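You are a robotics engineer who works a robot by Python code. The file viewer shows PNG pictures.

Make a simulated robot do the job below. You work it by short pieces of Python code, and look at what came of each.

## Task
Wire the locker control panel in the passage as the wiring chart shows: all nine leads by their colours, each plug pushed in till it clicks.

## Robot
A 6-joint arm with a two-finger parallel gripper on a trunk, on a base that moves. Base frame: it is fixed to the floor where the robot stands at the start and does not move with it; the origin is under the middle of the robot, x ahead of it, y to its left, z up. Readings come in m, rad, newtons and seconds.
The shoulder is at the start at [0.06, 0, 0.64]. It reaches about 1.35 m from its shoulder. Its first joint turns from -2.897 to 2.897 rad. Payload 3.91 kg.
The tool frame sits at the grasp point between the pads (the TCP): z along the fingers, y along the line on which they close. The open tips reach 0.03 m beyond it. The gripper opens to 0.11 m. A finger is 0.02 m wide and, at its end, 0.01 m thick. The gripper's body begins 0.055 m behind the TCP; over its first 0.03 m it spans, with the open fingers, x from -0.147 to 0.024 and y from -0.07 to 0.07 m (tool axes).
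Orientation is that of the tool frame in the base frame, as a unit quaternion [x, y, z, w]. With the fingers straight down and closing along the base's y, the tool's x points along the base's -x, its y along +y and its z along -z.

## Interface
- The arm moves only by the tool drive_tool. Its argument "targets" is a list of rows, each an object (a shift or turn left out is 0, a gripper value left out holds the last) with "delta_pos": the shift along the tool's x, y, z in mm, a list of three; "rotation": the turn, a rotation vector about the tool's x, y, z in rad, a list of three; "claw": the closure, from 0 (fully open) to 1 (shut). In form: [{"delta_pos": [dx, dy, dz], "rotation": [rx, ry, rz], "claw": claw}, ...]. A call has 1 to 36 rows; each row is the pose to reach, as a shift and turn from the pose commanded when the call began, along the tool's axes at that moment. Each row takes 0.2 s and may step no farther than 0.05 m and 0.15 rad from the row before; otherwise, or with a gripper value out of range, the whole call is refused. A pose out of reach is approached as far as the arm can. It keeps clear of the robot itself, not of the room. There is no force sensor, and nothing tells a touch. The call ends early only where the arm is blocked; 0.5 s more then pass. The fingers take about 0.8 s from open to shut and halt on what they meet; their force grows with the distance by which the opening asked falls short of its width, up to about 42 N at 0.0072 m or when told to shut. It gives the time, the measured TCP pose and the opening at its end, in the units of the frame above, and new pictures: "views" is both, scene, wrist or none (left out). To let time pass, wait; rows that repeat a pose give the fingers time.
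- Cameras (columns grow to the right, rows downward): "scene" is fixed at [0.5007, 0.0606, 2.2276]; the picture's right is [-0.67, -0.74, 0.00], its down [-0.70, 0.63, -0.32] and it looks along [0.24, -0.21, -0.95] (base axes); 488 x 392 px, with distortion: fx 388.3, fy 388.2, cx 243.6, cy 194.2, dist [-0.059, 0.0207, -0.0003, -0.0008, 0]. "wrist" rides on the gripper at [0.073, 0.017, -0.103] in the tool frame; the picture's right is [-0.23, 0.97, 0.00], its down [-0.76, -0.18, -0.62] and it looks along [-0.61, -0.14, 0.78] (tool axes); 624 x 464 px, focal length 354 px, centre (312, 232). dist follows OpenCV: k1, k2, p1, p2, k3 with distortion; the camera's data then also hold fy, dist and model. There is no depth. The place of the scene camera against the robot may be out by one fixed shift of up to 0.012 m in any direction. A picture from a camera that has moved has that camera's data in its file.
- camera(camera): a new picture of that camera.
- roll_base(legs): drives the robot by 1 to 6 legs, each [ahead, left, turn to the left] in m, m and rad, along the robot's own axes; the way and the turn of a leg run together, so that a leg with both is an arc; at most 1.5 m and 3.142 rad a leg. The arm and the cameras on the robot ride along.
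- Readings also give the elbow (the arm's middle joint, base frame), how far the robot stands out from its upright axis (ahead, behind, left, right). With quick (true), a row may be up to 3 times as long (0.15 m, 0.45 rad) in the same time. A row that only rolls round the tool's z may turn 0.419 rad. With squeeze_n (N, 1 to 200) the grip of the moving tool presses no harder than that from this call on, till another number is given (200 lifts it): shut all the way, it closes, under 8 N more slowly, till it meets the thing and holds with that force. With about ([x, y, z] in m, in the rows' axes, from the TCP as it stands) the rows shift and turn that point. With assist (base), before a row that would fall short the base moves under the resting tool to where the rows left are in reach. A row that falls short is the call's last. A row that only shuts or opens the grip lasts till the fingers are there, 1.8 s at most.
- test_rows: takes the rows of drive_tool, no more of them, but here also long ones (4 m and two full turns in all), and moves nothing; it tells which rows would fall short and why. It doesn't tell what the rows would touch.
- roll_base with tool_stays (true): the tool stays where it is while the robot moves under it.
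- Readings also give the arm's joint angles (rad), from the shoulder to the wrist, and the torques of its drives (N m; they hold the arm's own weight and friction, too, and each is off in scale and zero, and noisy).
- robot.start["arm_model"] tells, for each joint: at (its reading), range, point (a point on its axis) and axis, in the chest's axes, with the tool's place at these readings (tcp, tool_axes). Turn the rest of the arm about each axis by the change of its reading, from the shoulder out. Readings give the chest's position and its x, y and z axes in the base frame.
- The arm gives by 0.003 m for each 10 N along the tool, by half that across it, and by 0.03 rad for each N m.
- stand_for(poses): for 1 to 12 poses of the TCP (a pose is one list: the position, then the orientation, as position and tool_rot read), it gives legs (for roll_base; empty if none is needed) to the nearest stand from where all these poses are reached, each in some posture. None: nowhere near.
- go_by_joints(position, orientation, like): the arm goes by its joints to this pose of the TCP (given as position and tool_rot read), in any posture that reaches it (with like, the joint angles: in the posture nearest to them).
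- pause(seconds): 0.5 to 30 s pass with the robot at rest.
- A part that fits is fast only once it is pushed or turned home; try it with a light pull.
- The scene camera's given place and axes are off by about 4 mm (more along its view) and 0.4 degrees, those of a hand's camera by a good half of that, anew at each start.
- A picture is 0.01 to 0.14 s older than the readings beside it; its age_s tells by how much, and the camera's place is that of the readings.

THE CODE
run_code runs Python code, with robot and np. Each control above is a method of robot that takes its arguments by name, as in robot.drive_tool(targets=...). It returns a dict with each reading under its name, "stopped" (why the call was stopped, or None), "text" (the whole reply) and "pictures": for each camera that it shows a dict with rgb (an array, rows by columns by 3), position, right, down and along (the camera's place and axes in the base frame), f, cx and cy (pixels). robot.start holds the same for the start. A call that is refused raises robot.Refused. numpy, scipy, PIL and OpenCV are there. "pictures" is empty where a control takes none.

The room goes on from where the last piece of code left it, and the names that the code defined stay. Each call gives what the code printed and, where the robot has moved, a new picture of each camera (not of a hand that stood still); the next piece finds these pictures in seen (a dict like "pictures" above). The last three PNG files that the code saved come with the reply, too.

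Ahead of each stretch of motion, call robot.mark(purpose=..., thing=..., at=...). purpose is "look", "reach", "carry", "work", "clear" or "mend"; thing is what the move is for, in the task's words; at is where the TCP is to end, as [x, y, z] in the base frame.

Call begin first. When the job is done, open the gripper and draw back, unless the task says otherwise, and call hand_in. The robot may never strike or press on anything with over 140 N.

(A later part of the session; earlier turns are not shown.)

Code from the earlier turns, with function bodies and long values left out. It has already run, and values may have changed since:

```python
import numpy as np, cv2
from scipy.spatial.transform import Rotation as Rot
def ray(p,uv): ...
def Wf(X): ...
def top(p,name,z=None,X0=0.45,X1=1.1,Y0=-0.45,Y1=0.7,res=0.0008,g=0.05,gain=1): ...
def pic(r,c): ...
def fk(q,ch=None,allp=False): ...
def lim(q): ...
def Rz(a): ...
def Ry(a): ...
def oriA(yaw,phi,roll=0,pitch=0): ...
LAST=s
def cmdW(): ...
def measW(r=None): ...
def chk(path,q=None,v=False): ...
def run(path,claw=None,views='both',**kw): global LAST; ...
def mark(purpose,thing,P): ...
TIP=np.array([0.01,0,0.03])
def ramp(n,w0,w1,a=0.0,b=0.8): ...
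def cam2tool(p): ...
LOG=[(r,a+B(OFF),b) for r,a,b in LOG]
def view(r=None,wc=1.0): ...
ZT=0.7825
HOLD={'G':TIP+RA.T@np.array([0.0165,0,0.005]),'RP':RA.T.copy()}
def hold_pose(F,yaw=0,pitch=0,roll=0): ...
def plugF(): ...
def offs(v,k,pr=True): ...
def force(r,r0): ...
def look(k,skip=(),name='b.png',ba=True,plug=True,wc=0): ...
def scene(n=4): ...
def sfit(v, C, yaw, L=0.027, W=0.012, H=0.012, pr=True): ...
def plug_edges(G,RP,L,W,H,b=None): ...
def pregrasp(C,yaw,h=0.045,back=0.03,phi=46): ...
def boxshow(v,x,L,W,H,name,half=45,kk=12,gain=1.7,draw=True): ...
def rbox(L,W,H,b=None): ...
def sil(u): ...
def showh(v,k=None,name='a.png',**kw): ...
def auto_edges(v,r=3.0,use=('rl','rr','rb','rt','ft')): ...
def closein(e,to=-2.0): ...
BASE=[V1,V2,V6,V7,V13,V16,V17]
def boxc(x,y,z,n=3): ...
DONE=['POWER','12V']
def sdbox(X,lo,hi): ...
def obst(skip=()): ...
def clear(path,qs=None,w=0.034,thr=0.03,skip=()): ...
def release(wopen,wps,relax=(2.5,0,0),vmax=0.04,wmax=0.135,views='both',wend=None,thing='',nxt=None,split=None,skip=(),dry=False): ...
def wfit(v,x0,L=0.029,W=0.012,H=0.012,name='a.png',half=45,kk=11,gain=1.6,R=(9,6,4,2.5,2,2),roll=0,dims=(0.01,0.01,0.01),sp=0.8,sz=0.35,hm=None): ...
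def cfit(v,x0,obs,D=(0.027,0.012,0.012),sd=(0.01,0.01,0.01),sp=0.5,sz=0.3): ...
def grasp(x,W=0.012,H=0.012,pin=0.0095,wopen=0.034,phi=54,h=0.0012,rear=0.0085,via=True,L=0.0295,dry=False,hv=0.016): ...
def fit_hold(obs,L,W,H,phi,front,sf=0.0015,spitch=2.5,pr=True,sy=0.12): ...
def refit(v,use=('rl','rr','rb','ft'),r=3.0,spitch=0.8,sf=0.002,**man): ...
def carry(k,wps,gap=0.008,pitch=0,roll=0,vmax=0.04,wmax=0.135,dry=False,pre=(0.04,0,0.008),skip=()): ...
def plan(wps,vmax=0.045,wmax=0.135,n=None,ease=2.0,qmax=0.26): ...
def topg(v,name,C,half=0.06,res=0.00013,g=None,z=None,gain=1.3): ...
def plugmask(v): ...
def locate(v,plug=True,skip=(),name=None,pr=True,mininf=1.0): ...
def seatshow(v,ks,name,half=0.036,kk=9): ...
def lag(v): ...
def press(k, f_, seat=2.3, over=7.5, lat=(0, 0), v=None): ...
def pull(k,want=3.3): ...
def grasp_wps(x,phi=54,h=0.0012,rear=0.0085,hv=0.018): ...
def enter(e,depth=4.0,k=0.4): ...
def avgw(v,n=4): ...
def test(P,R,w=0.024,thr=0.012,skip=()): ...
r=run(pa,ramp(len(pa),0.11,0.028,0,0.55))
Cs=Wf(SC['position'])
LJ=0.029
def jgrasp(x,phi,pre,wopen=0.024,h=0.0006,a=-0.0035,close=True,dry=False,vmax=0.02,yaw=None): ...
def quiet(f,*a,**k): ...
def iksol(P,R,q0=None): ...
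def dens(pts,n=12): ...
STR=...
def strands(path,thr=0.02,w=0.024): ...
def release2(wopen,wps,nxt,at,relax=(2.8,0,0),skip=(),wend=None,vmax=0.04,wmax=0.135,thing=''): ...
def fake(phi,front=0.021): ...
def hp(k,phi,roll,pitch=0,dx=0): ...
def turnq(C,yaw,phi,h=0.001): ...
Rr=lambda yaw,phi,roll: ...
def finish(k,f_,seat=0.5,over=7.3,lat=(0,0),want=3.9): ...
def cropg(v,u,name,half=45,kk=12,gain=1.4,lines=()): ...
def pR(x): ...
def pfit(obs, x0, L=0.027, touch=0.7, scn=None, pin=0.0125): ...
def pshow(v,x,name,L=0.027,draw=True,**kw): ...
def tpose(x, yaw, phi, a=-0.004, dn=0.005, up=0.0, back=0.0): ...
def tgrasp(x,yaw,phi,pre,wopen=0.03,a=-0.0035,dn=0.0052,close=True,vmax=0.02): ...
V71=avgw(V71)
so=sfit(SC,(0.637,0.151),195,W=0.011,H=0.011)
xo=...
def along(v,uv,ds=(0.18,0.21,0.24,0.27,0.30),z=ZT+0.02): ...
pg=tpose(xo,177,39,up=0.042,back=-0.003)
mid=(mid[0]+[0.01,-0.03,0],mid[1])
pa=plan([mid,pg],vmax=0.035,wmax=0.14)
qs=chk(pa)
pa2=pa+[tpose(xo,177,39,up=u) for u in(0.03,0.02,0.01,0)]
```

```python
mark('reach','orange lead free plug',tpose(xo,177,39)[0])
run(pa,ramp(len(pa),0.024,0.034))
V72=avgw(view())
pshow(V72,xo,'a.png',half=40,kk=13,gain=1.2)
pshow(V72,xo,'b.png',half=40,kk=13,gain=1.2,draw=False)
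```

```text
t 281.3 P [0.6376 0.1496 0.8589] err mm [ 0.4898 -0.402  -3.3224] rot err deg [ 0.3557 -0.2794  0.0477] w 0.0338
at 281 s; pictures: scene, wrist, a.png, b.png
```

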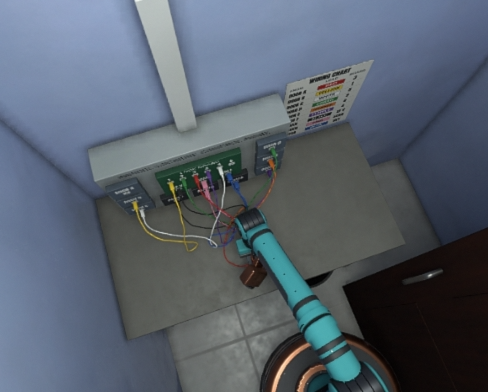

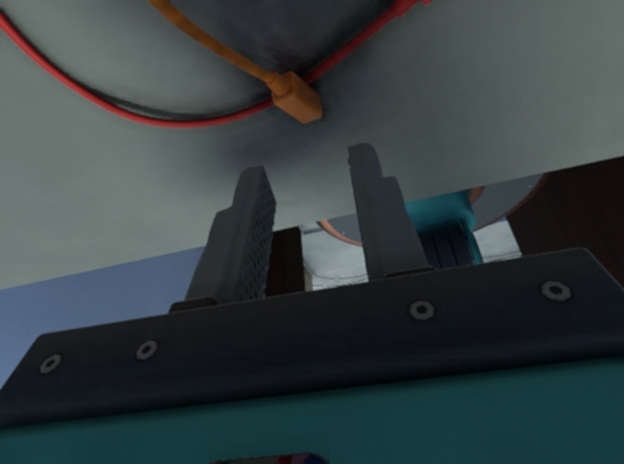

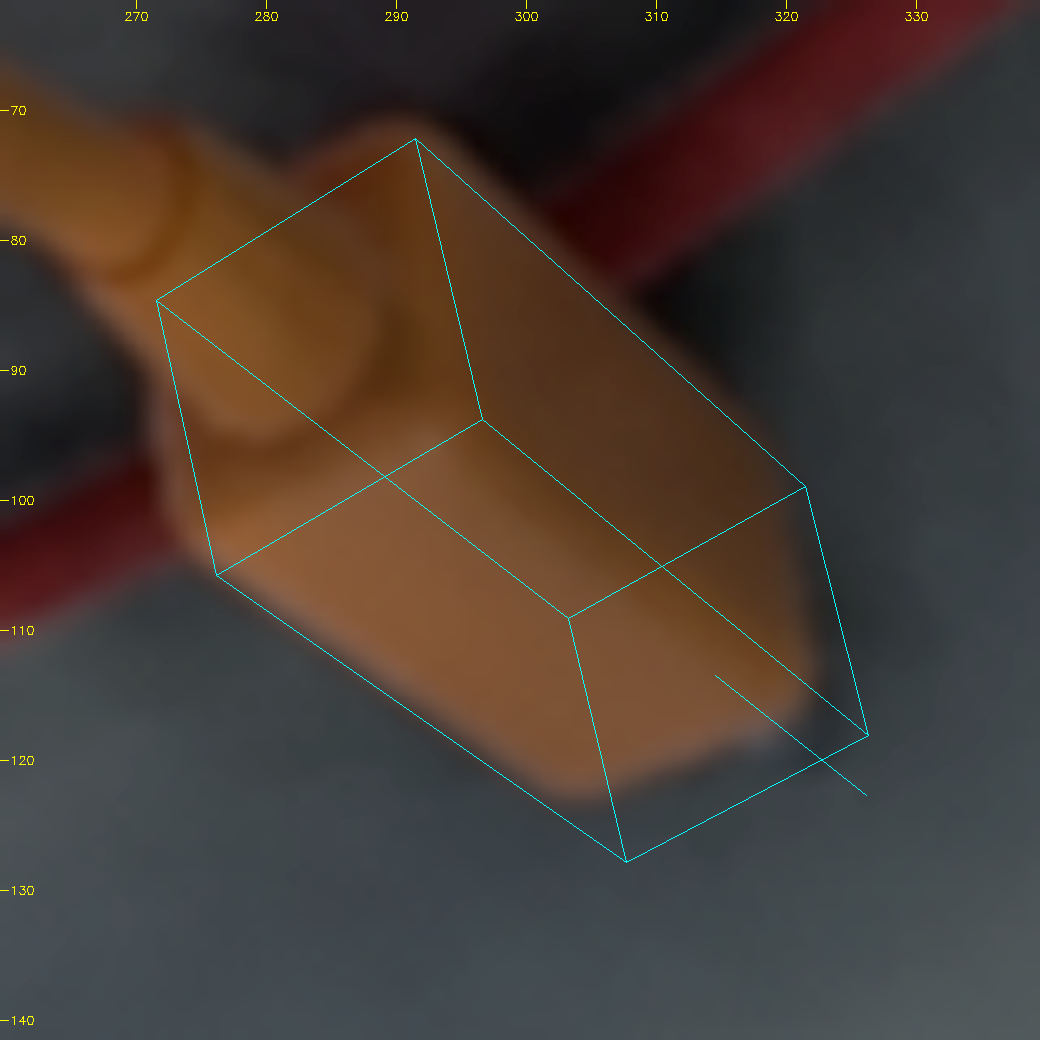

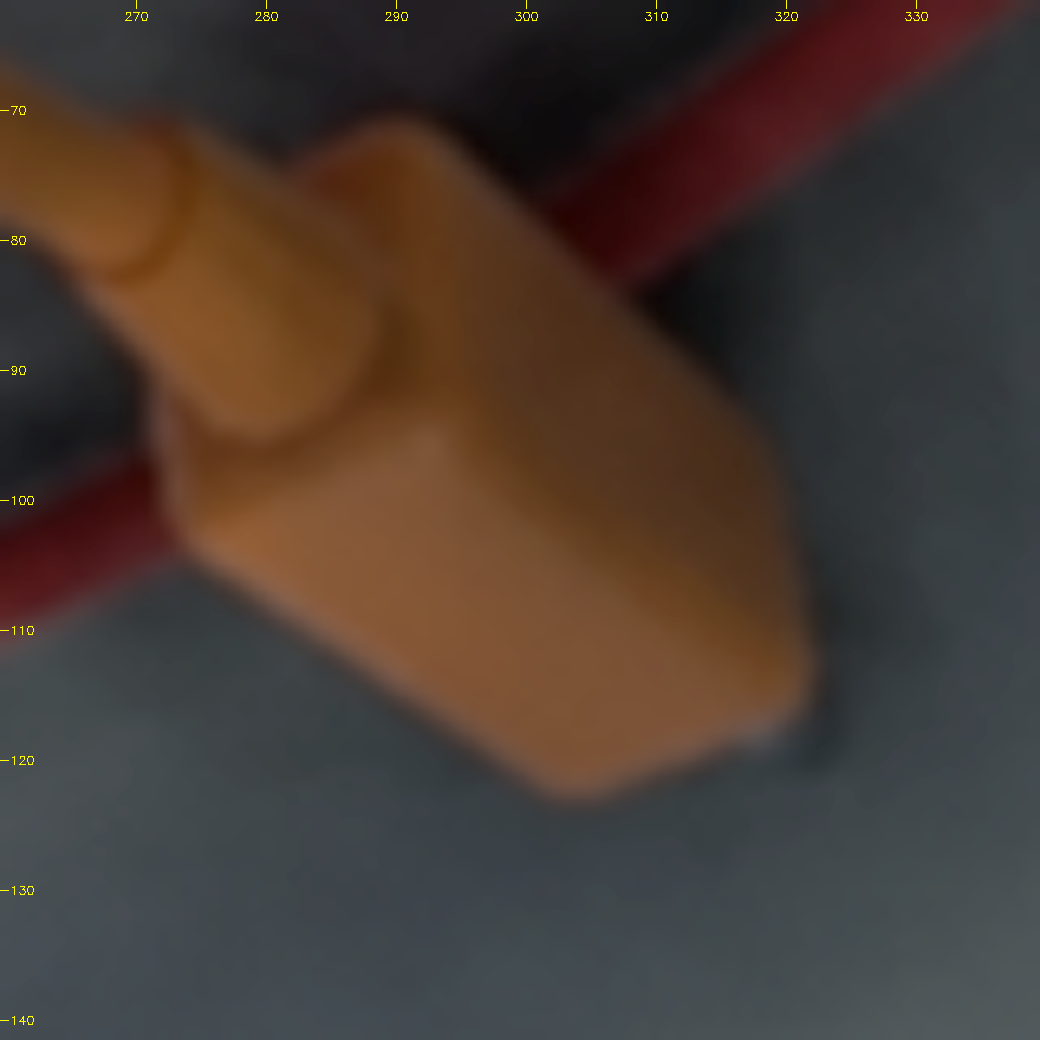

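```python
o71={'rb1':(349.5,66.2),'fb1':(376.5,43.4),'ft1':(383.3,49.4),'rt1':(355.2,72),'rt0':(360.6,82.7),'ft0':(387.8,59.8),'pin':(396.2,40.3)}
o72={'rb1':(291,69.2),'rt1':(294.5,92.5),'rt0':(273,103.5),'ft0':(303,123.8),'ft1':(322.8,115),'fb1':(318.6,95.3)}
x1=pfit([(V72,o72)],xo)
xo2=pfit([(V71,o71),(V72,o72)],xo,scn=so)
pshow(V72,xo2,'a.png',half=40,kk=13,gain=1.2)
for a_,dn in((-0.0035,0.0052),(-0.0035,0.0045)):
    P,R=tpose(xo2,178,40,a=a_,dn=dn);print(P,[np.round(P+R@[x,0,0.03],4) for x in(-.01,0,.01)],[round(lim(q),3) for q in iksol(P,R)])
```

```text
pfit [636.8 150.7 793.6 196.3  21.8   5.8] sd [0.6 0.2 0.7 0.6 0.6 1.1] low -0.1 chi2 3.7
pfit [633.8 151.3 790.1 197.1  20.    5.3] sd [0.2 0.1 0.2 0.5 0.5 1. ] low -2.8 chi2 39.2
[0.6397 0.1511 0.818 ] [array([0.6201, 0.1518, 0.7933]), array([0.6295, 0.1515, 0.7898]), array([0.6389, 0.1511, 0.7864])] [0.06]
[0.6395 0.1511 0.8187] [array([0.6198, 0.1518, 0.7939]), array([0.6292, 0.1515, 0.7905]), array([0.6386, 0.1511, 0.7871])] [0.06]
at 281 s; pictures: a.png
```

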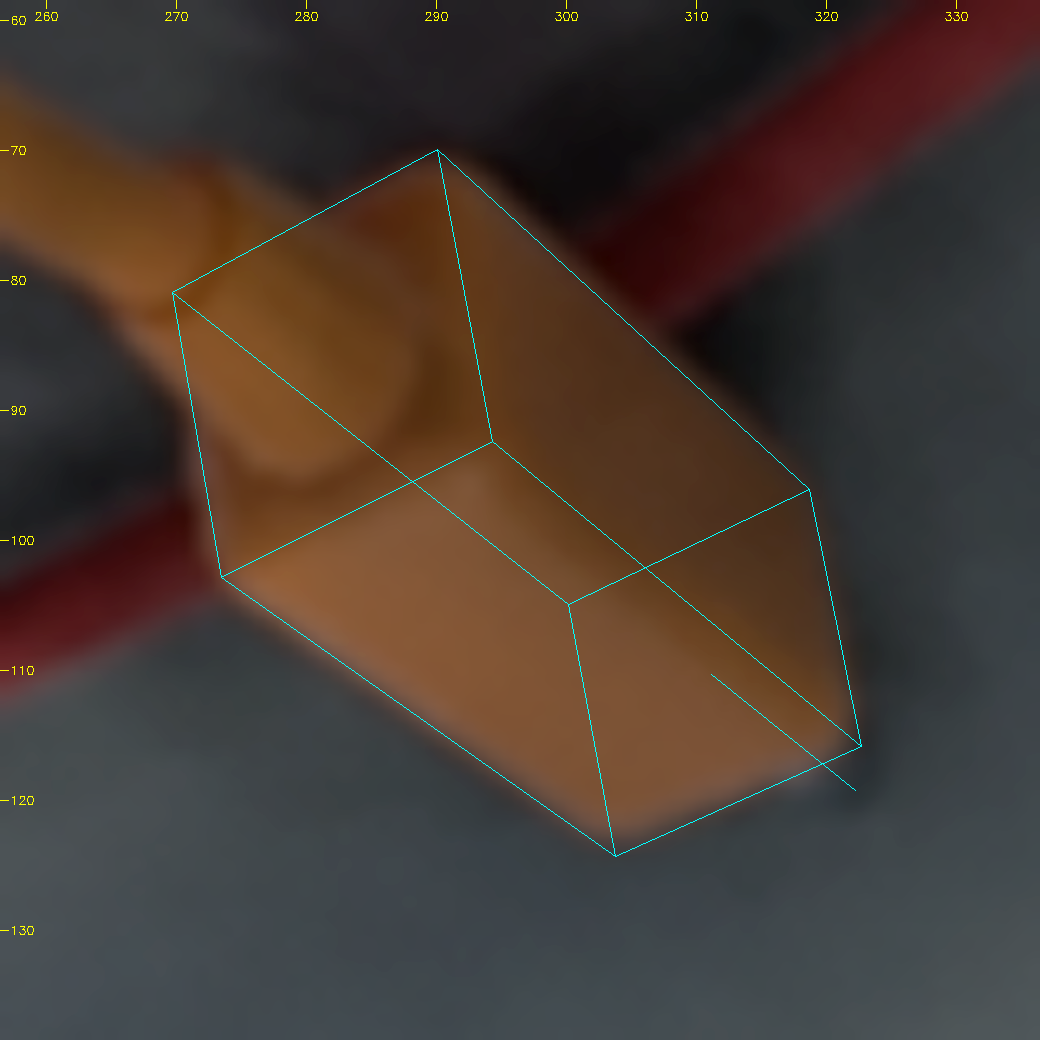

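```python
print(TIP, cmdW()[0], measW(LAST)[0], cam2tool(pic(LAST,'wrist'))[0], V72['P'])
Ps=[];
for i in range(6):
    r=robot.camera(camera='wrist');Ps.append(np.r_[measW(r)[0],cam2tool(pic(r,'wrist'))[0]])
print(np.round(Ps,4))
P,R,*_=fk(np.array(LAST['joint angles']));print(Wf(P))
r=V71['r'];print([ (Wf(l[1])) for l in LOG if l[0] is r], measW(r)[0],cam2tool(pic(r,'wrist'))[0],Wf(fk(np.array(r['joint angles']))[0]))
```

```text
[0.01 0.   0.03] [0.6371 0.15   0.8622] [0.6376 0.1496 0.8589] [0.6381 0.1497 0.8593] [0.6376 0.1498 0.8602]
Traceback (most recent call last):
  File "code197", line 4, in <module>
    r=robot.camera(camera='wrist');Ps.append(np.r_[measW(r)[0],cam2tool(pic(r,'wrist'))[0]])
                                                   ~~~~~^^^
  File "code7", line 30, in measW
    P,R=pose(LAST if r is None else r); return Wf(P),RW.T@R
        ~~~~^^^^^^^^^^^^^^^^^^^^^^^^^^
  File "code6", line 2, in pose
    def pose(r): return np.array(r['position']),Rot.from_quat(r['tool_rot']).as_matrix()
                                 ~^^^^^^^^^^^^
KeyError: 'position'
at 281 s; pictures: none, as the robot has not moved
```

```python
for uv in[(330,64),(310,78),(265,104),(245,113)]:
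    d=ray(V72,uv);t=(ZT+0.002-V72['position'][2])/d[2];print(uv,np.round(Wf(V72['position']+t*d),4))
xo3=np.array([0.636,0.151,0.7927,197,20.5,5])
xc=xo3.copy();xc[2]+=0.002
V73=tgrasp(xc,178,40,[(0.016,0.0,0,0)],wopen=0.034,a=-0.0035,dn=0.0052,close=False)
pshow(V73,xo3,'a.png',half=50,kk=10,gain=1.3)
```

```text
(330, 64) [0.6429 0.1329 0.7845]
(310, 78) [0.6389 0.1433 0.7845]
(265, 104) [0.632  0.1684 0.7845]
(245, 113) [0.6302 0.1799 0.7845]
rows 4 min margin 0.061 max dq 0.04 end [ 0.2242  0.1841  0.      1.84    0.074   1.4506 -2.9411]
clear [(8.6, 'fingers', 'table', 3)]
strands [(1, 'cam', 'pinkloop', 1), (7, 'cam', 'red3', 3)]
t 282.6 P [0.643  0.1514 0.8216] err mm [ 1.274   0.6019 -1.0723] rot err deg [-0.1174 -0.057   0.2601] w 0.0338
at 283 s; pictures: scene, wrist, a.png
```

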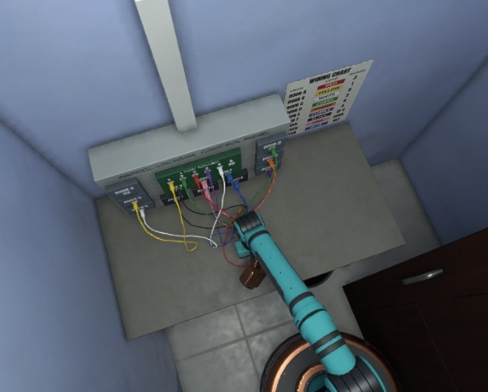

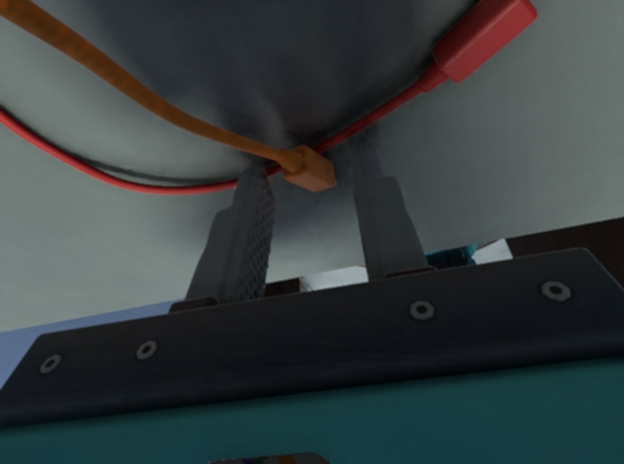

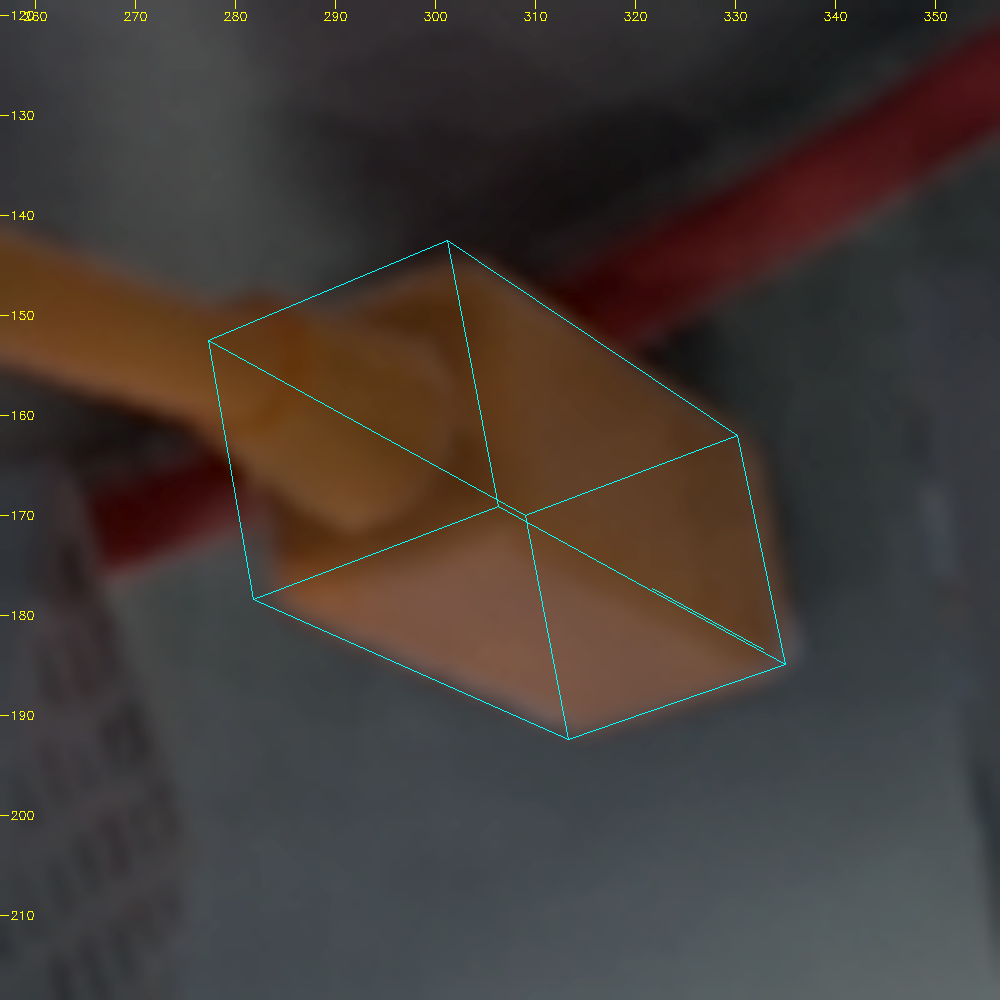

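```python
o73={'rb1':(301.8,143.6),'rt1':(306.6,169.8),'rt0':(283.6,178),'ft0':(313.6,191.8),'ft1':(336,185),'fb1':(332,163)}
x3=pfit([(V73,o73)],xo3)
x4=pfit([(V72,o72),(V73,o73)],xo3,touch=1.5)
x5=pfit([(V73,o73)],xo3,touch=None)
for x in(x3,x4,x5):
    T=V73['P']+V73['R']@TIP;Rp=Rz(178)@Ry(x[4]);print(np.round(Rp.T@(T-x[:3])*1e3,1),np.round(T,4))
```

```text
pfit [635.2 150.7 792.3 197.5  20.2   6.6] sd [0.8 0.2 0.7 0.5 0.5 0.9] low -0.7 chi2 9.9
pfit [636.2 150.6 793.  196.9  21.    6.3] sd [0.5 0.1 0.5 0.4 0.4 0.7] low -0.3 chi2 20.8
pfit [632.7 151.1 789.9 198.   19.8   6.8] sd [1.5 0.3 1.4 0.6 0.6 1. ] low -2.9 chi2 5.6
[-5.5 -0.5 -4.4] [0.6419 0.1509 0.7901]
[-4.2 -0.5 -4.8] [0.6419 0.1509 0.7901]
[-8.7 -0.1 -3. ] [0.6419 0.1509 0.7901]
at 283 s; pictures: none, as the robot has not moved
```

```python
run([cmdW()],[1.0])
V74=avgw(view())
R0_=oriA(0,40).T;fr=LJ/2+0.005+0.002
HOLD.update(G=TIP+R0_@[fr,0,0.0045],RP=R0_,pin=0.014,phi=40,L=LJ,W=0.011,H=0.011,front=fr)
cropg(V74,(305,172),'a.png',half=45,kk=12,gain=1.5)
```

```text
t 283.2 P [0.6429 0.1519 0.8211] err mm [ 1.2575  1.1401 -1.5723] rot err deg [-0.1174 -0.057   0.2601] w 0.0109
at 283 s; pictures: scene, wrist, a.png
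```

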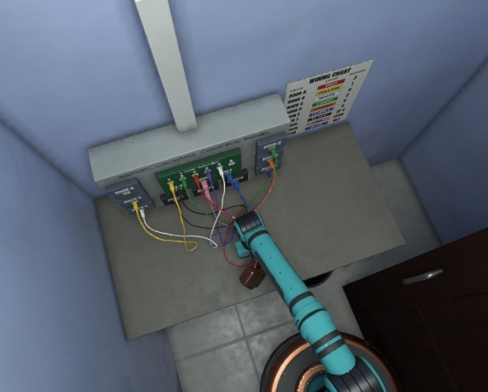

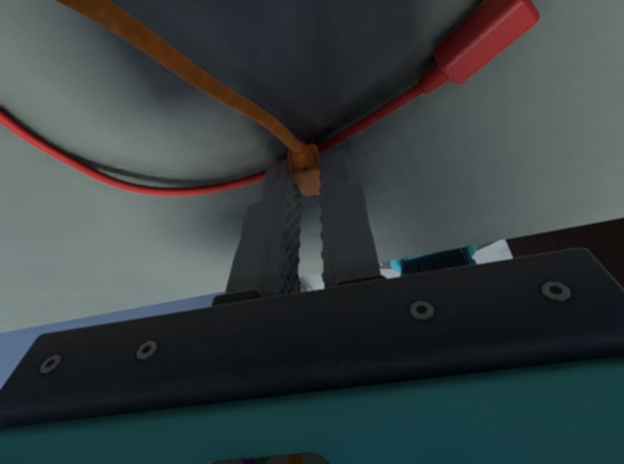

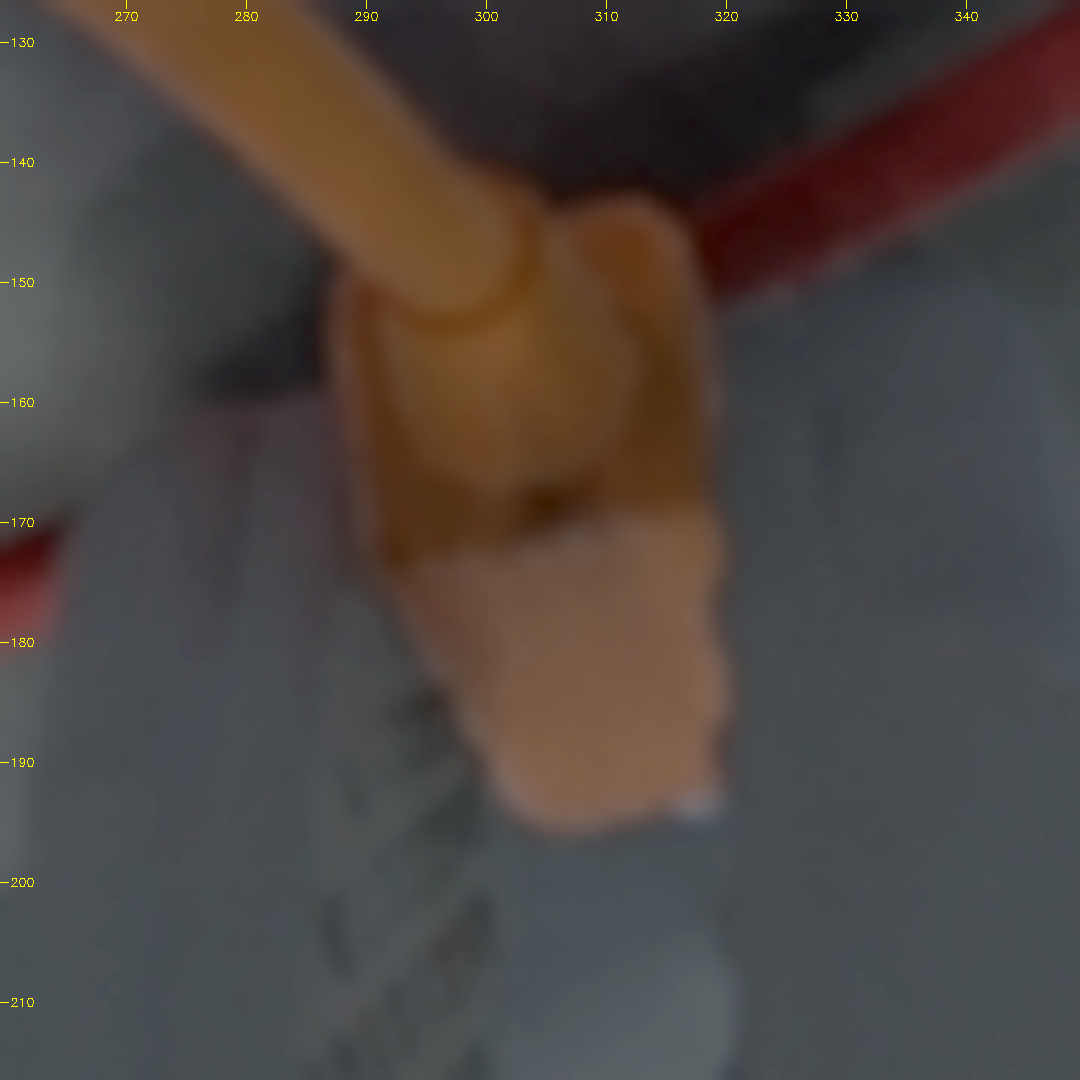

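```python
refit(V74,use=(),rl=[(287.2,155),(290,171)],ft=[(307,196.0),(314,194.6)],rb=[(306,143.7),(311,142.4)],rr=[(316.6,147),(318.4,158)],spitch=1.3,sf=0.003)
showh(V74,'6','a.png')
print(HOLD['G'],np.degrees(np.arcsin(HOLD['RP'][2,0]*0+-HOLD['RP'][0,2])), plugF())
P,R=cmdW();print(Rot.from_matrix(R@HOLD['RP']).as_euler('ZYX',degrees=True))
k='6'
wps=[hold_pose([0.595,0.152,0.815],174,20),hold_pose([0.555,0.17,0.885],150,16),hold_pose([0.58,0.19,0.99],112,10),hold_pose([0.66,0.18,1.06],70,5),hold_pose([0.76,0.155,1.085],32,2),hold_pose([0.835,0.142,1.065],8,0)]
pa=carry(k,wps,dry=True,wmax=0.14,pre=(0.025,0,0.006))
strands(pa,0.03,0.011)
K=np.array([0.764,0.155,0.85])
for P,R in pa[::2]:
    F=P+R@HOLD['G'];Rp=R@HOLD['RP'];rear=F-Rp[:,0]*0.04
    print(np.round(P,3),'rear-knot %.3f'%np.linalg.norm(rear-K))
```

```text
hold front,y,up,pitch [21.61  0.2   5.38 -3.65] [1.04 0.11 0.35 0.72] res [ 1.1  0.1  0.5  0.5 -0.8 -1.  -2.4 -2.5]
[-0.01    0.0002  0.0398] 36.35430861757107 [0.619  0.1514 0.7885]
[178.      16.8543   0.    ]
rows 26 min margin 0.061 max dq 0.20 end [ 0.2493  0.19    0.      1.4379 -0.1185  0.8887  0.2003]
clear [(5.0, 'fingers', 'board', 26), (8.8, 'gopro', 'box', 26), (14.9, 'fingers', 'table', 0), (18.0, 'fingers', 'plug 5', 26)]
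strands [(11, 'cam', 'pinkloop', 0), (15, 'cam', 'red3', 0), (25, 'fingers', 'white5', 24)]
[0.635 0.15  0.829] rear-knot 0.121
[0.596 0.152 0.876] rear-knot 0.153
[0.575 0.158 0.916] rear-knot 0.181
[0.578 0.162 0.962] rear-knot 0.197
[0.586 0.165 1.004] rear-knot 0.216
[0.598 0.164 1.039] rear-knot 0.232
[0.62  0.159 1.067] rear-knot 0.240
[0.647 0.153 1.087] rear-knot 0.244
[0.679 0.146 1.101] rear-knot 0.244
[0.715 0.14  1.111] rear-knot 0.243
[0.755 0.138 1.109] rear-knot 0.235
[0.805 0.137 1.09 ] rear-knot 0.218
[0.865 0.139 1.065] rear-knot 0.211
at 283 s; pictures: a.png
```

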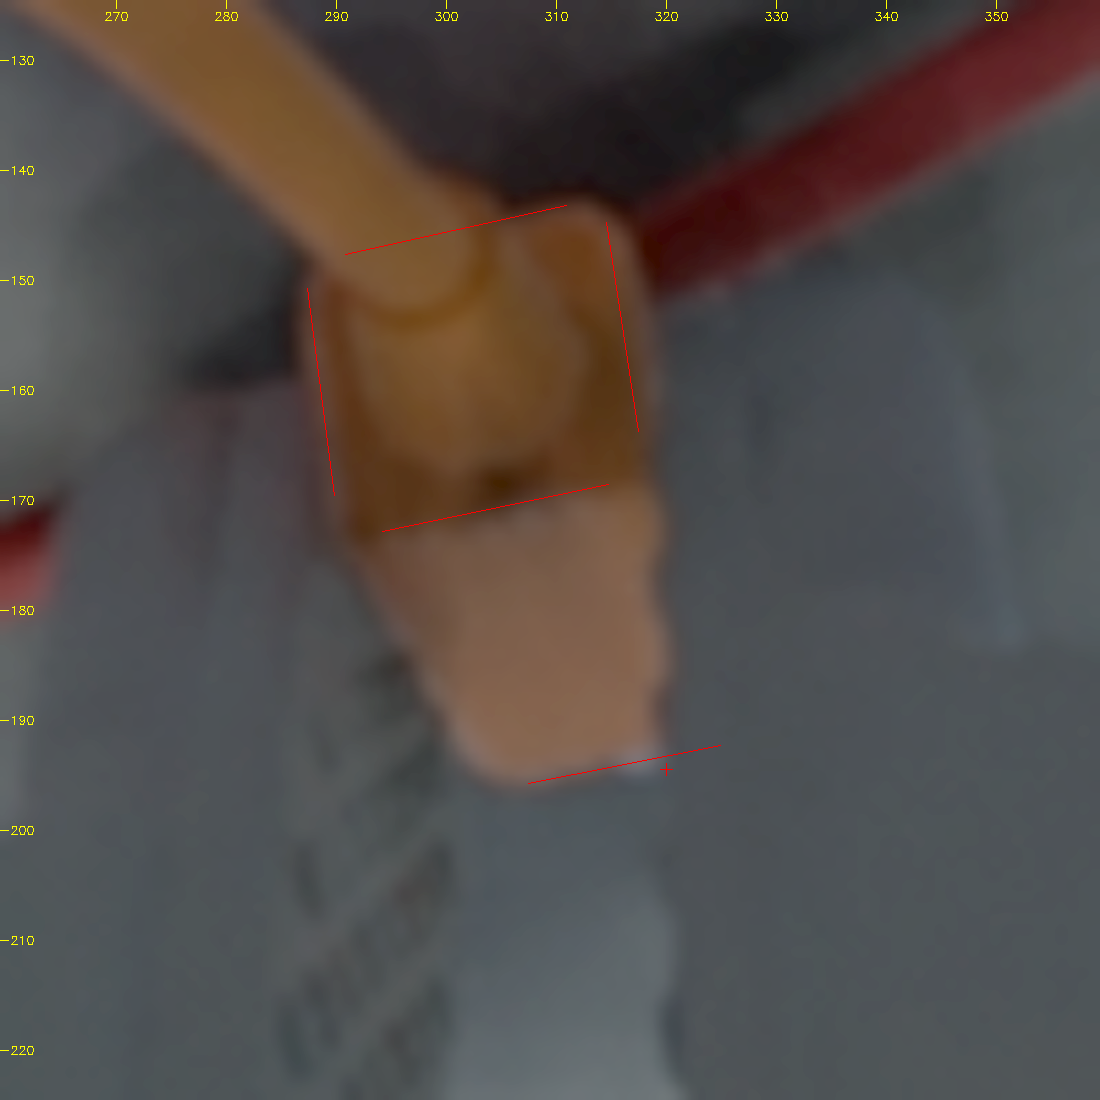

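```python
HOLD.update(front=fr,phi=40)
refit(V74,use=(),rl=[(287.2,155),(290,171)],ft=[(307,196.0),(314,194.6)],rb=[(306,143.7),(311,142.4)],rr=[(315.4,147),(316.9,157)],spitch=1.3,sf=0.003)
wps=[hold_pose([0.595,0.152,0.815],174,19),hold_pose([0.555,0.17,0.885],150,15),hold_pose([0.585,0.19,0.975],112,10),hold_pose([0.665,0.18,1.04],70,5),hold_pose([0.765,0.155,1.072],32,2),hold_pose([0.84,0.142,1.06],8,0)]
pa=carry(k,wps,dry=True,wmax=0.14,pre=(0.022,0,0.005))
strands(pa,0.03,0.011)
for P,R in pa[::2]:
    F=P+R@HOLD['G'];Rp=R@HOLD['RP'];rear=F-Rp[:,0]*0.04
    print(np.round(P,3),'rear-knot %.3f'%np.linalg.norm(rear-K))
```

```text
hold front,y,up,pitch [21.07  0.12  5.55 -3.45] [1.04 0.11 0.35 0.71] res [ 0.4 -0.5  0.5  0.5 -0.7 -1.  -1.2 -1.1]
rows 26 min margin 0.061 max dq 0.20 end [ 0.2492  0.1897  0.      1.4395 -0.1196  0.8839  0.2012]
clear [(4.4, 'fingers', 'board', 26), (8.7, 'gopro', 'box', 26), (14.3, 'fingers', 'table', 0), (17.9, 'fingers', 'plug 5', 26)]
strands [(10, 'cam', 'pinkloop', 0), (14, 'cam', 'red3', 0), (25, 'fingers', 'white5', 23)]
[0.636 0.15  0.828] rear-knot 0.120
[0.597 0.152 0.874] rear-knot 0.151
[0.576 0.158 0.914] rear-knot 0.180
[0.579 0.162 0.954] rear-knot 0.193
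[0.589 0.165 0.99 ] rear-knot 0.205
[0.603 0.165 1.021] rear-knot 0.216
[0.625 0.16  1.046] rear-knot 0.221
[0.652 0.154 1.066] rear-knot 0.224
[0.683 0.147 1.084] rear-knot 0.227
[0.719 0.14  1.097] rear-knot 0.228
[0.76  0.138 1.097] rear-knot 0.223
[0.809 0.138 1.086] rear-knot 0.214
[0.866 0.139 1.064] rear-knot 0.211
at 283 s; pictures: none, as the robot has not moved
```

```python
mark('carry','orange lead plug to socket 6',pa[-1][0])
quiet(carry,k,wps,wmax=0.14,pre=(0.022,0,0.005))
VIEWS=BASE.copy()
v,e,f_,ang=look(k,wc=1,name=None);R0=LAST;VS=v
showh(avgw(v),k,'a.png')
SC=scene(6)
top(SC,'b.png',z=ZT+0.02,X0=0.5,X1=1.0,Y0=-0.15,Y1=0.6,res=0.0006,gain=1.3);
```

```text
D tpl [-1.9  0.2] inf 3 bad 0.07; E tpl [-1.8 -0.1] inf 24 bad 0.05; F tpl [-1.8 -0.7] inf 17 bad 0.11; 3 tpl [-0.5  0.4] inf 9 bad 0.02; 4 tpl [-0.7  0.4] inf 7 bad 0.06; 5 tpl [-0.8  0.3] inf 23 bad 0.09; SCAN tpl [-0.5 -0.1] inf 21 bad 0.20; NET tpl [-0.9 -0. ] inf 20 bad 0.03
layout [ 927.3  244.5 1062.7 1036.7  959.7  855.6    5.8    0.4] sd [0.7 0.2 0.3 0.3 0.3 0.3 1.2 0.3]
mount [ 0.86  1.67  1.38  0.05 -0.08  0.19  0.88] [0.34 0.24 0.6  0.06 0.04 0.05 0.21] chi2 86 217
[ 0.77  0.76 -0.44 -0.01  0.01  0.05] {'D': (0.1, 0.2), 'E': (0.0, -0.1), 'F': (0.1, -0.0), '3': (0.0, -0.0), '4': (0.0, -0.1), '5': (-0.1, 0.0), 'SCAN': (0.0, 0.1), 'NET': (-0.1, -0.1)}
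tau [2.41, -35.95, 0.4, -20.73, 0.14, -1.23, -0.05]
6 tip mm [-8.24  1.36 -1.1 ] front mm [-22.24   1.37  -1.11] yaw,pitch,roll [-0.01 -0.05  0.26] pose-cmd [-0.15  1.09 -1.39]
at 289 s; pictures: scene, wrist, a.png, b.png
```

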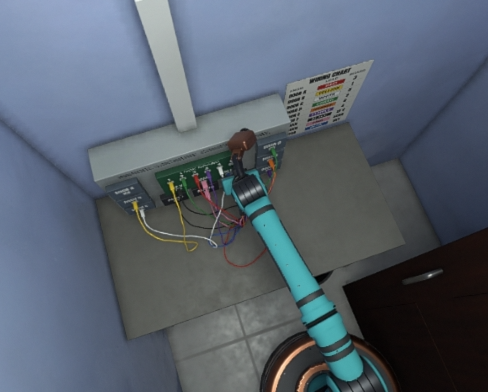

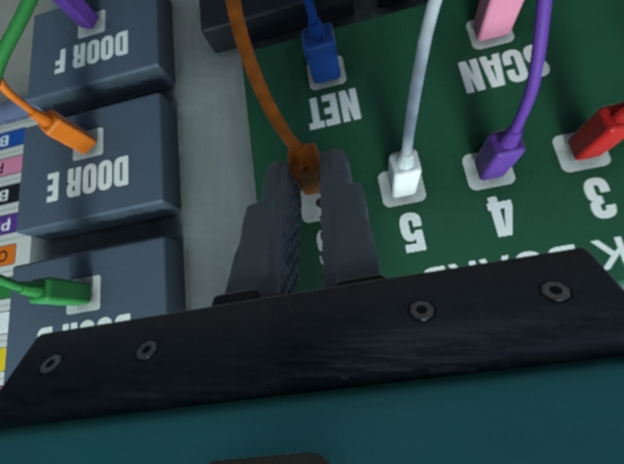

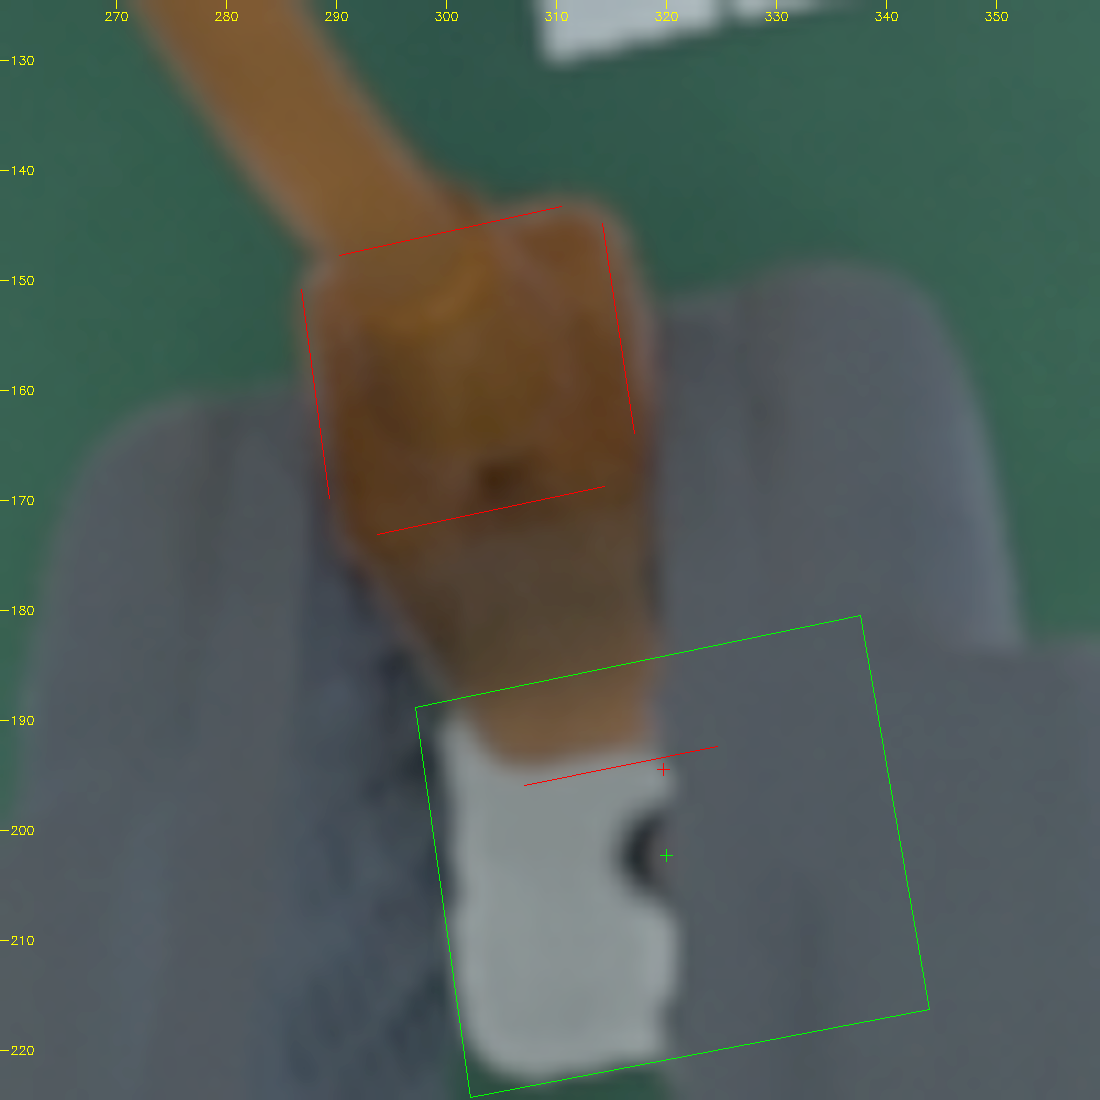

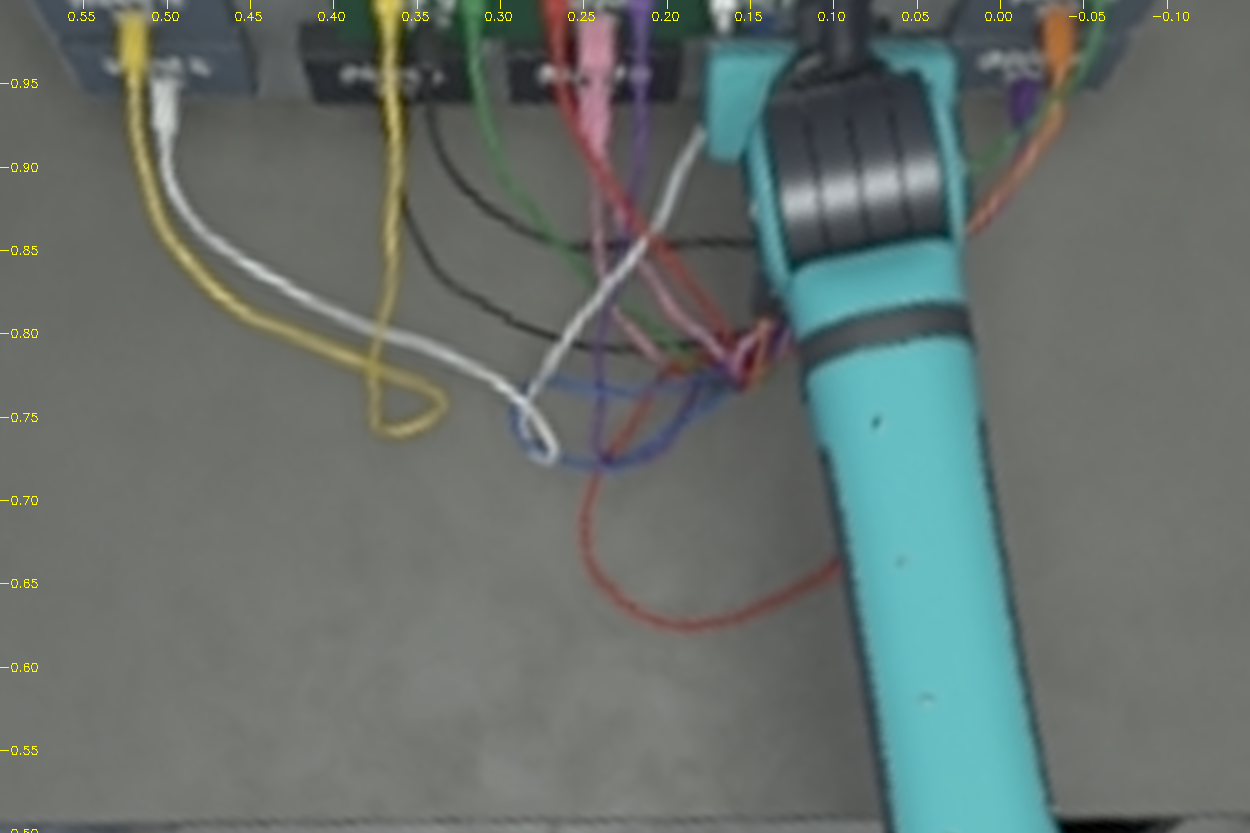

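```python
refit(V74,use=(),rl=[(287.2,155),(290,171)],ft=[(307,195.4),(314,194.0)],rb=[(306,143.7),(311,142.4)],rr=[(315.4,147),(316.9,157)],spitch=1.3,sf=0.003)
e,f_,ang=offs(v,k)
mark('work','orange lead plug into socket 6',cmdW()[0]+[0.025,0,0])
enter(e,8.0)
v,e,f_,ang=look(k,name=None);print('F',np.round(force(LAST,R0),1))
showh(avgw(v),k,'a.png')
```

```text
hold front,y,up,pitch [21.41  0.11  5.12 -2.89] [1.04 0.11 0.35 0.71] res [ 0.5 -0.4  0.4  0.4 -0.6 -0.9 -1.1 -1. ]
6 tip mm [-7.93  1.36 -1.68] front mm [-21.93   1.36  -1.56] yaw,pitch,roll [-0.01  0.5   0.26] pose-cmd [-0.15  1.09 -1.39]
cmd [15.93 -1.02  1.42]
t 290.9 P [0.89   0.1385 1.064 ] err mm [-0.5271  0.2022 -0.0772] rot err deg [0.2946 0.2276 0.0935] w 0.0105
D tpl [ 0.3 -0.2] inf 8 bad 0.05; E tpl [ 0.3 -0.2] inf 26 bad 0.05; F tpl [ 0.2 -0.6] inf 19 bad 0.12; 3 tpl [ 0.9 -0. ] inf 2 bad 0.05; 4 tpl [ 0.7 -0.1] inf 7 bad 0.03; 5 tpl [ 0.7 -0.1] inf 24 bad 0.03; SCAN tpl [ 0.8 -0.3] inf 26 bad 0.17; NET tpl [ 0.7 -0.2] inf 19 bad 0.03
layout [ 927.2  244.6 1062.7 1036.7  959.7  855.6    5.7    0.4] sd [0.7 0.2 0.3 0.3 0.3 0.3 1.2 0.3]
mount [ 0.87  1.68  1.36  0.05 -0.08  0.19  0.89] [0.34 0.23 0.59 0.05 0.03 0.05 0.21] chi2 90 233
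[ 0.3  -0.55 -0.06 -0.02 -0.02 -0.02] {'D': (-0.0, 0.1), 'E': (-0.0, -0.1), 'F': (0.1, 0.0), '3': (-0.2, -0.1), '4': (0.1, 0.0), '5': (-0.0, 0.0), 'SCAN': (0.2, 0.0), 'NET': (-0.1, -0.1)}
tau [4.05, -34.0, 1.16, -20.79, -0.35, -2.02, 0.09]
6 tip mm [ 7.56 -0.02  0.82] front mm [-6.44 -0.05  0.99] yaw,pitch,roll [0.12 0.71 0.3 ] pose-cmd [-0.56  0.65 -0.14]
F [-4.7  1.8  0.5]
at 291 s; pictures: scene, wrist, a.png
```

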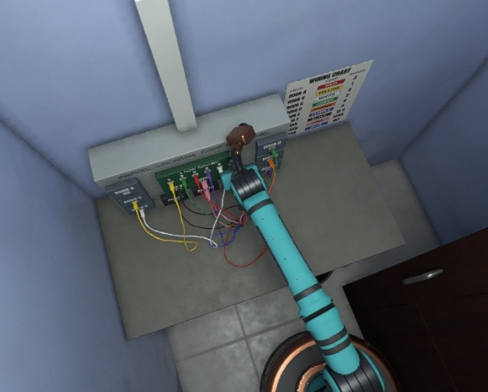

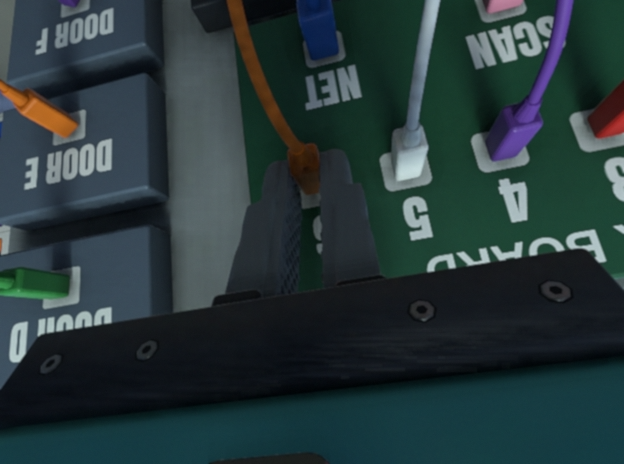

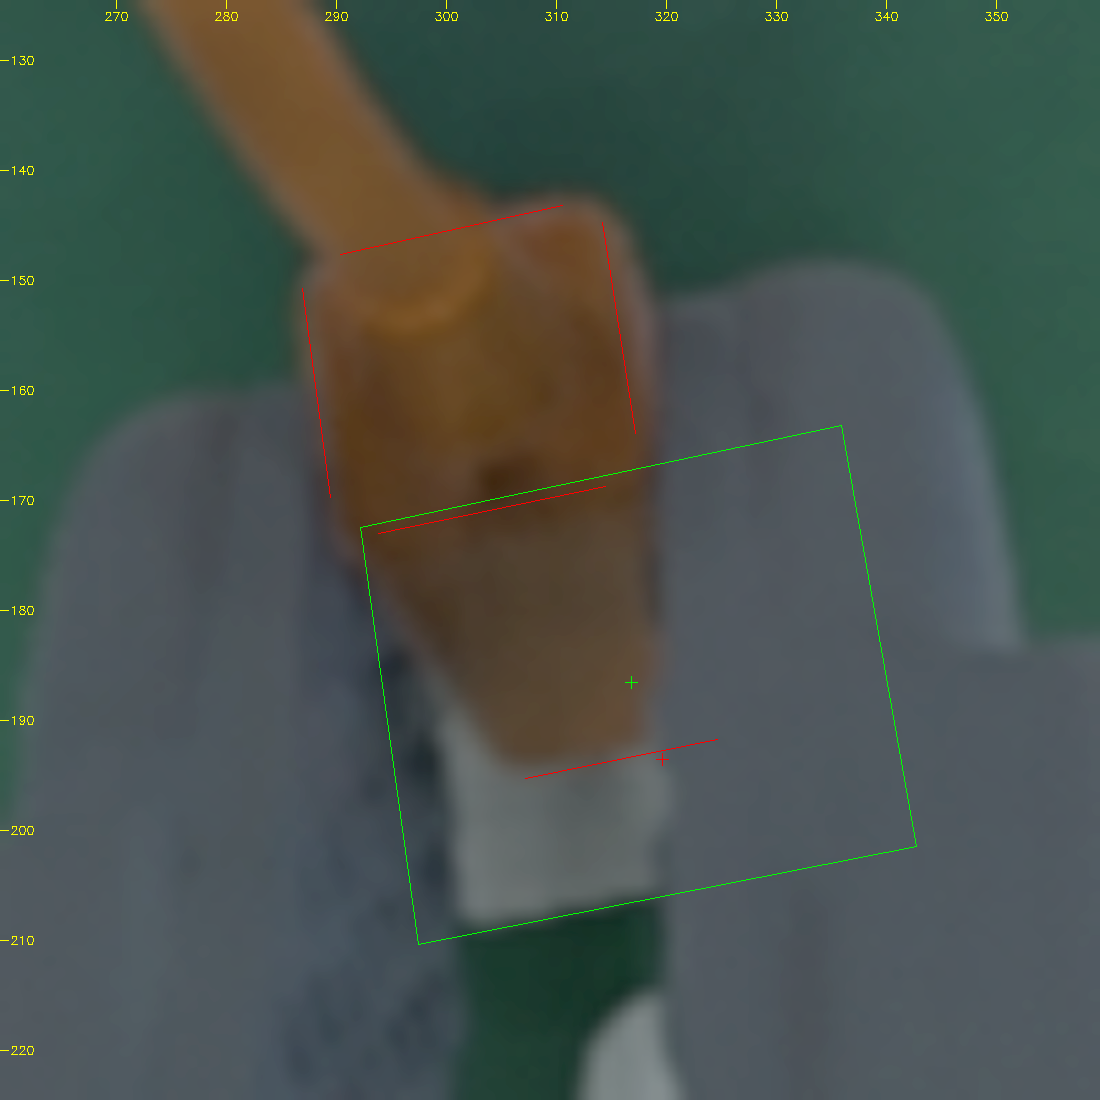

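```python
finish(k,f_,seat=0.3)
```

```text
6 tip mm [14.09  0.01  0.52] front mm [0.1  0.03 0.96] yaw,pitch,roll [-0.05  1.78  0.19] pose-cmd [-7.9   0.88  0.41]
press F [-25.1  -2.3  -7.7]
6 tip mm [14.14  0.04  0.63] front mm [0.14 0.02 0.74] yaw,pitch,roll [0.09 0.43 0.3 ] pose-cmd [ 3.68  0.85 -0.55]
pull F [6.7 3.1 2.2] moved on pull mm 0.04
at 294 s; pictures: scene, wrist, a.png
```

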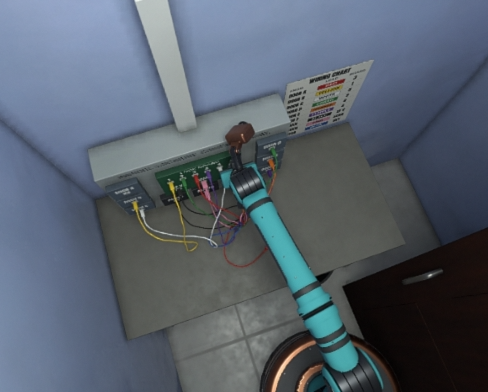

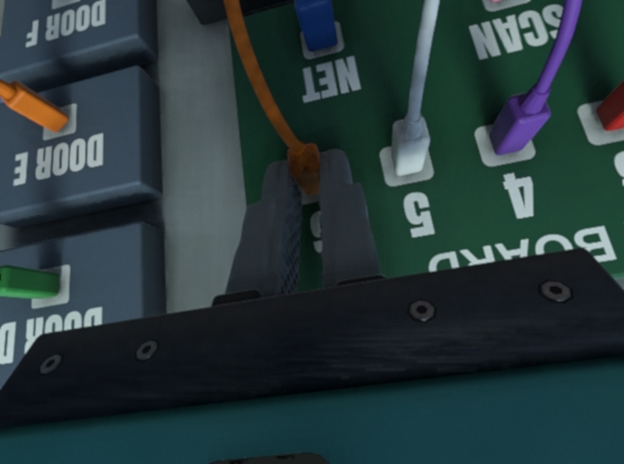

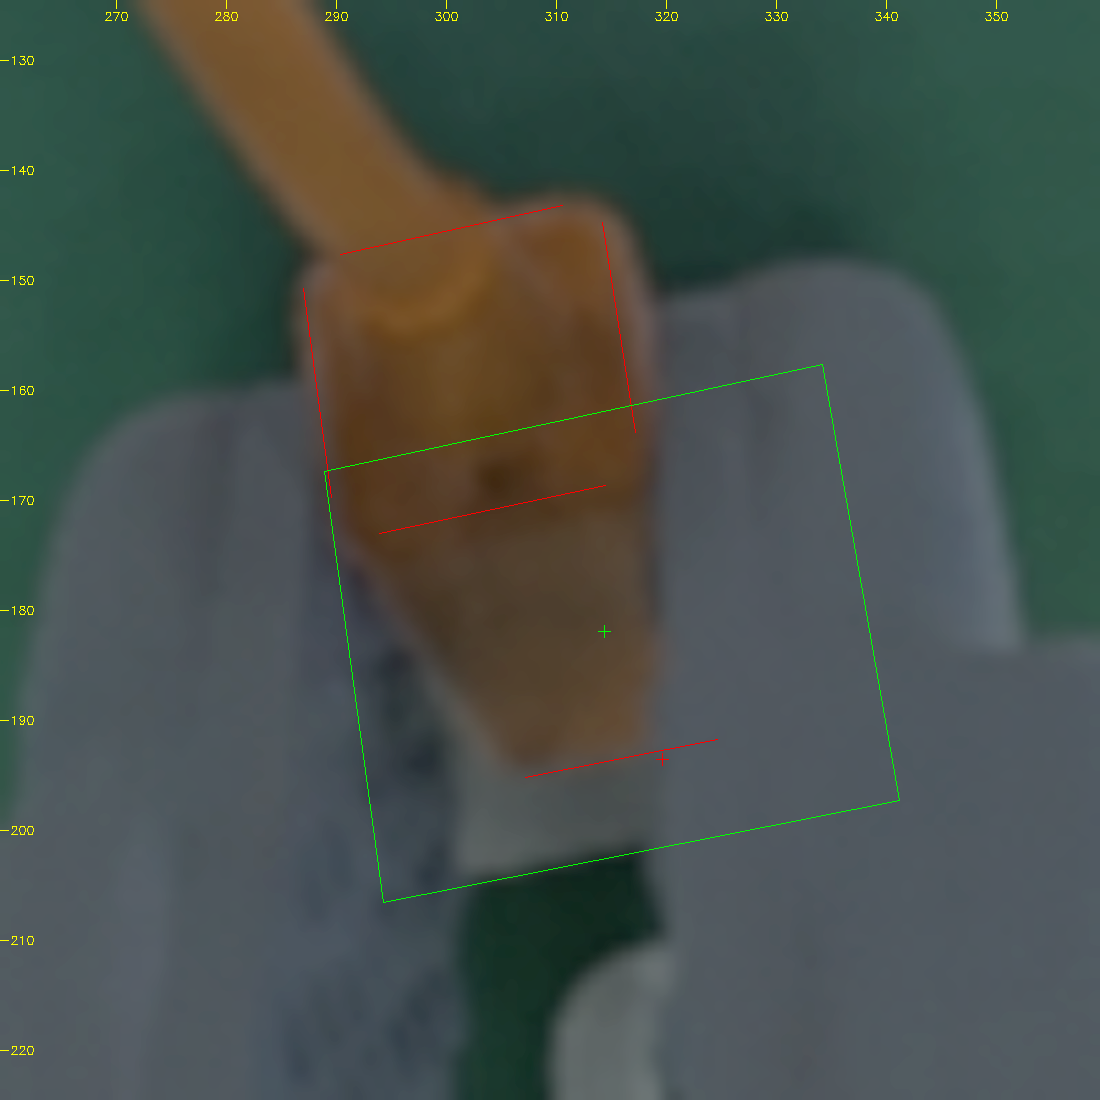

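```python
DONE.append('6')
seatshow(VS,['3','4','E','D'],'a.png')
```

```text
at 294 s; pictures: none, as the robot has not moved
```

View a.png

```text
The path a.png is not an absolute path, it should start with `/`. Maybe you meant /a.png?
```

```python
seatshow(VS,['3','4'],'s1.png');seatshow(VS,['E','D'],'s2.png')
```

```text
at 294 s; pictures: s1.png, s2.png
```

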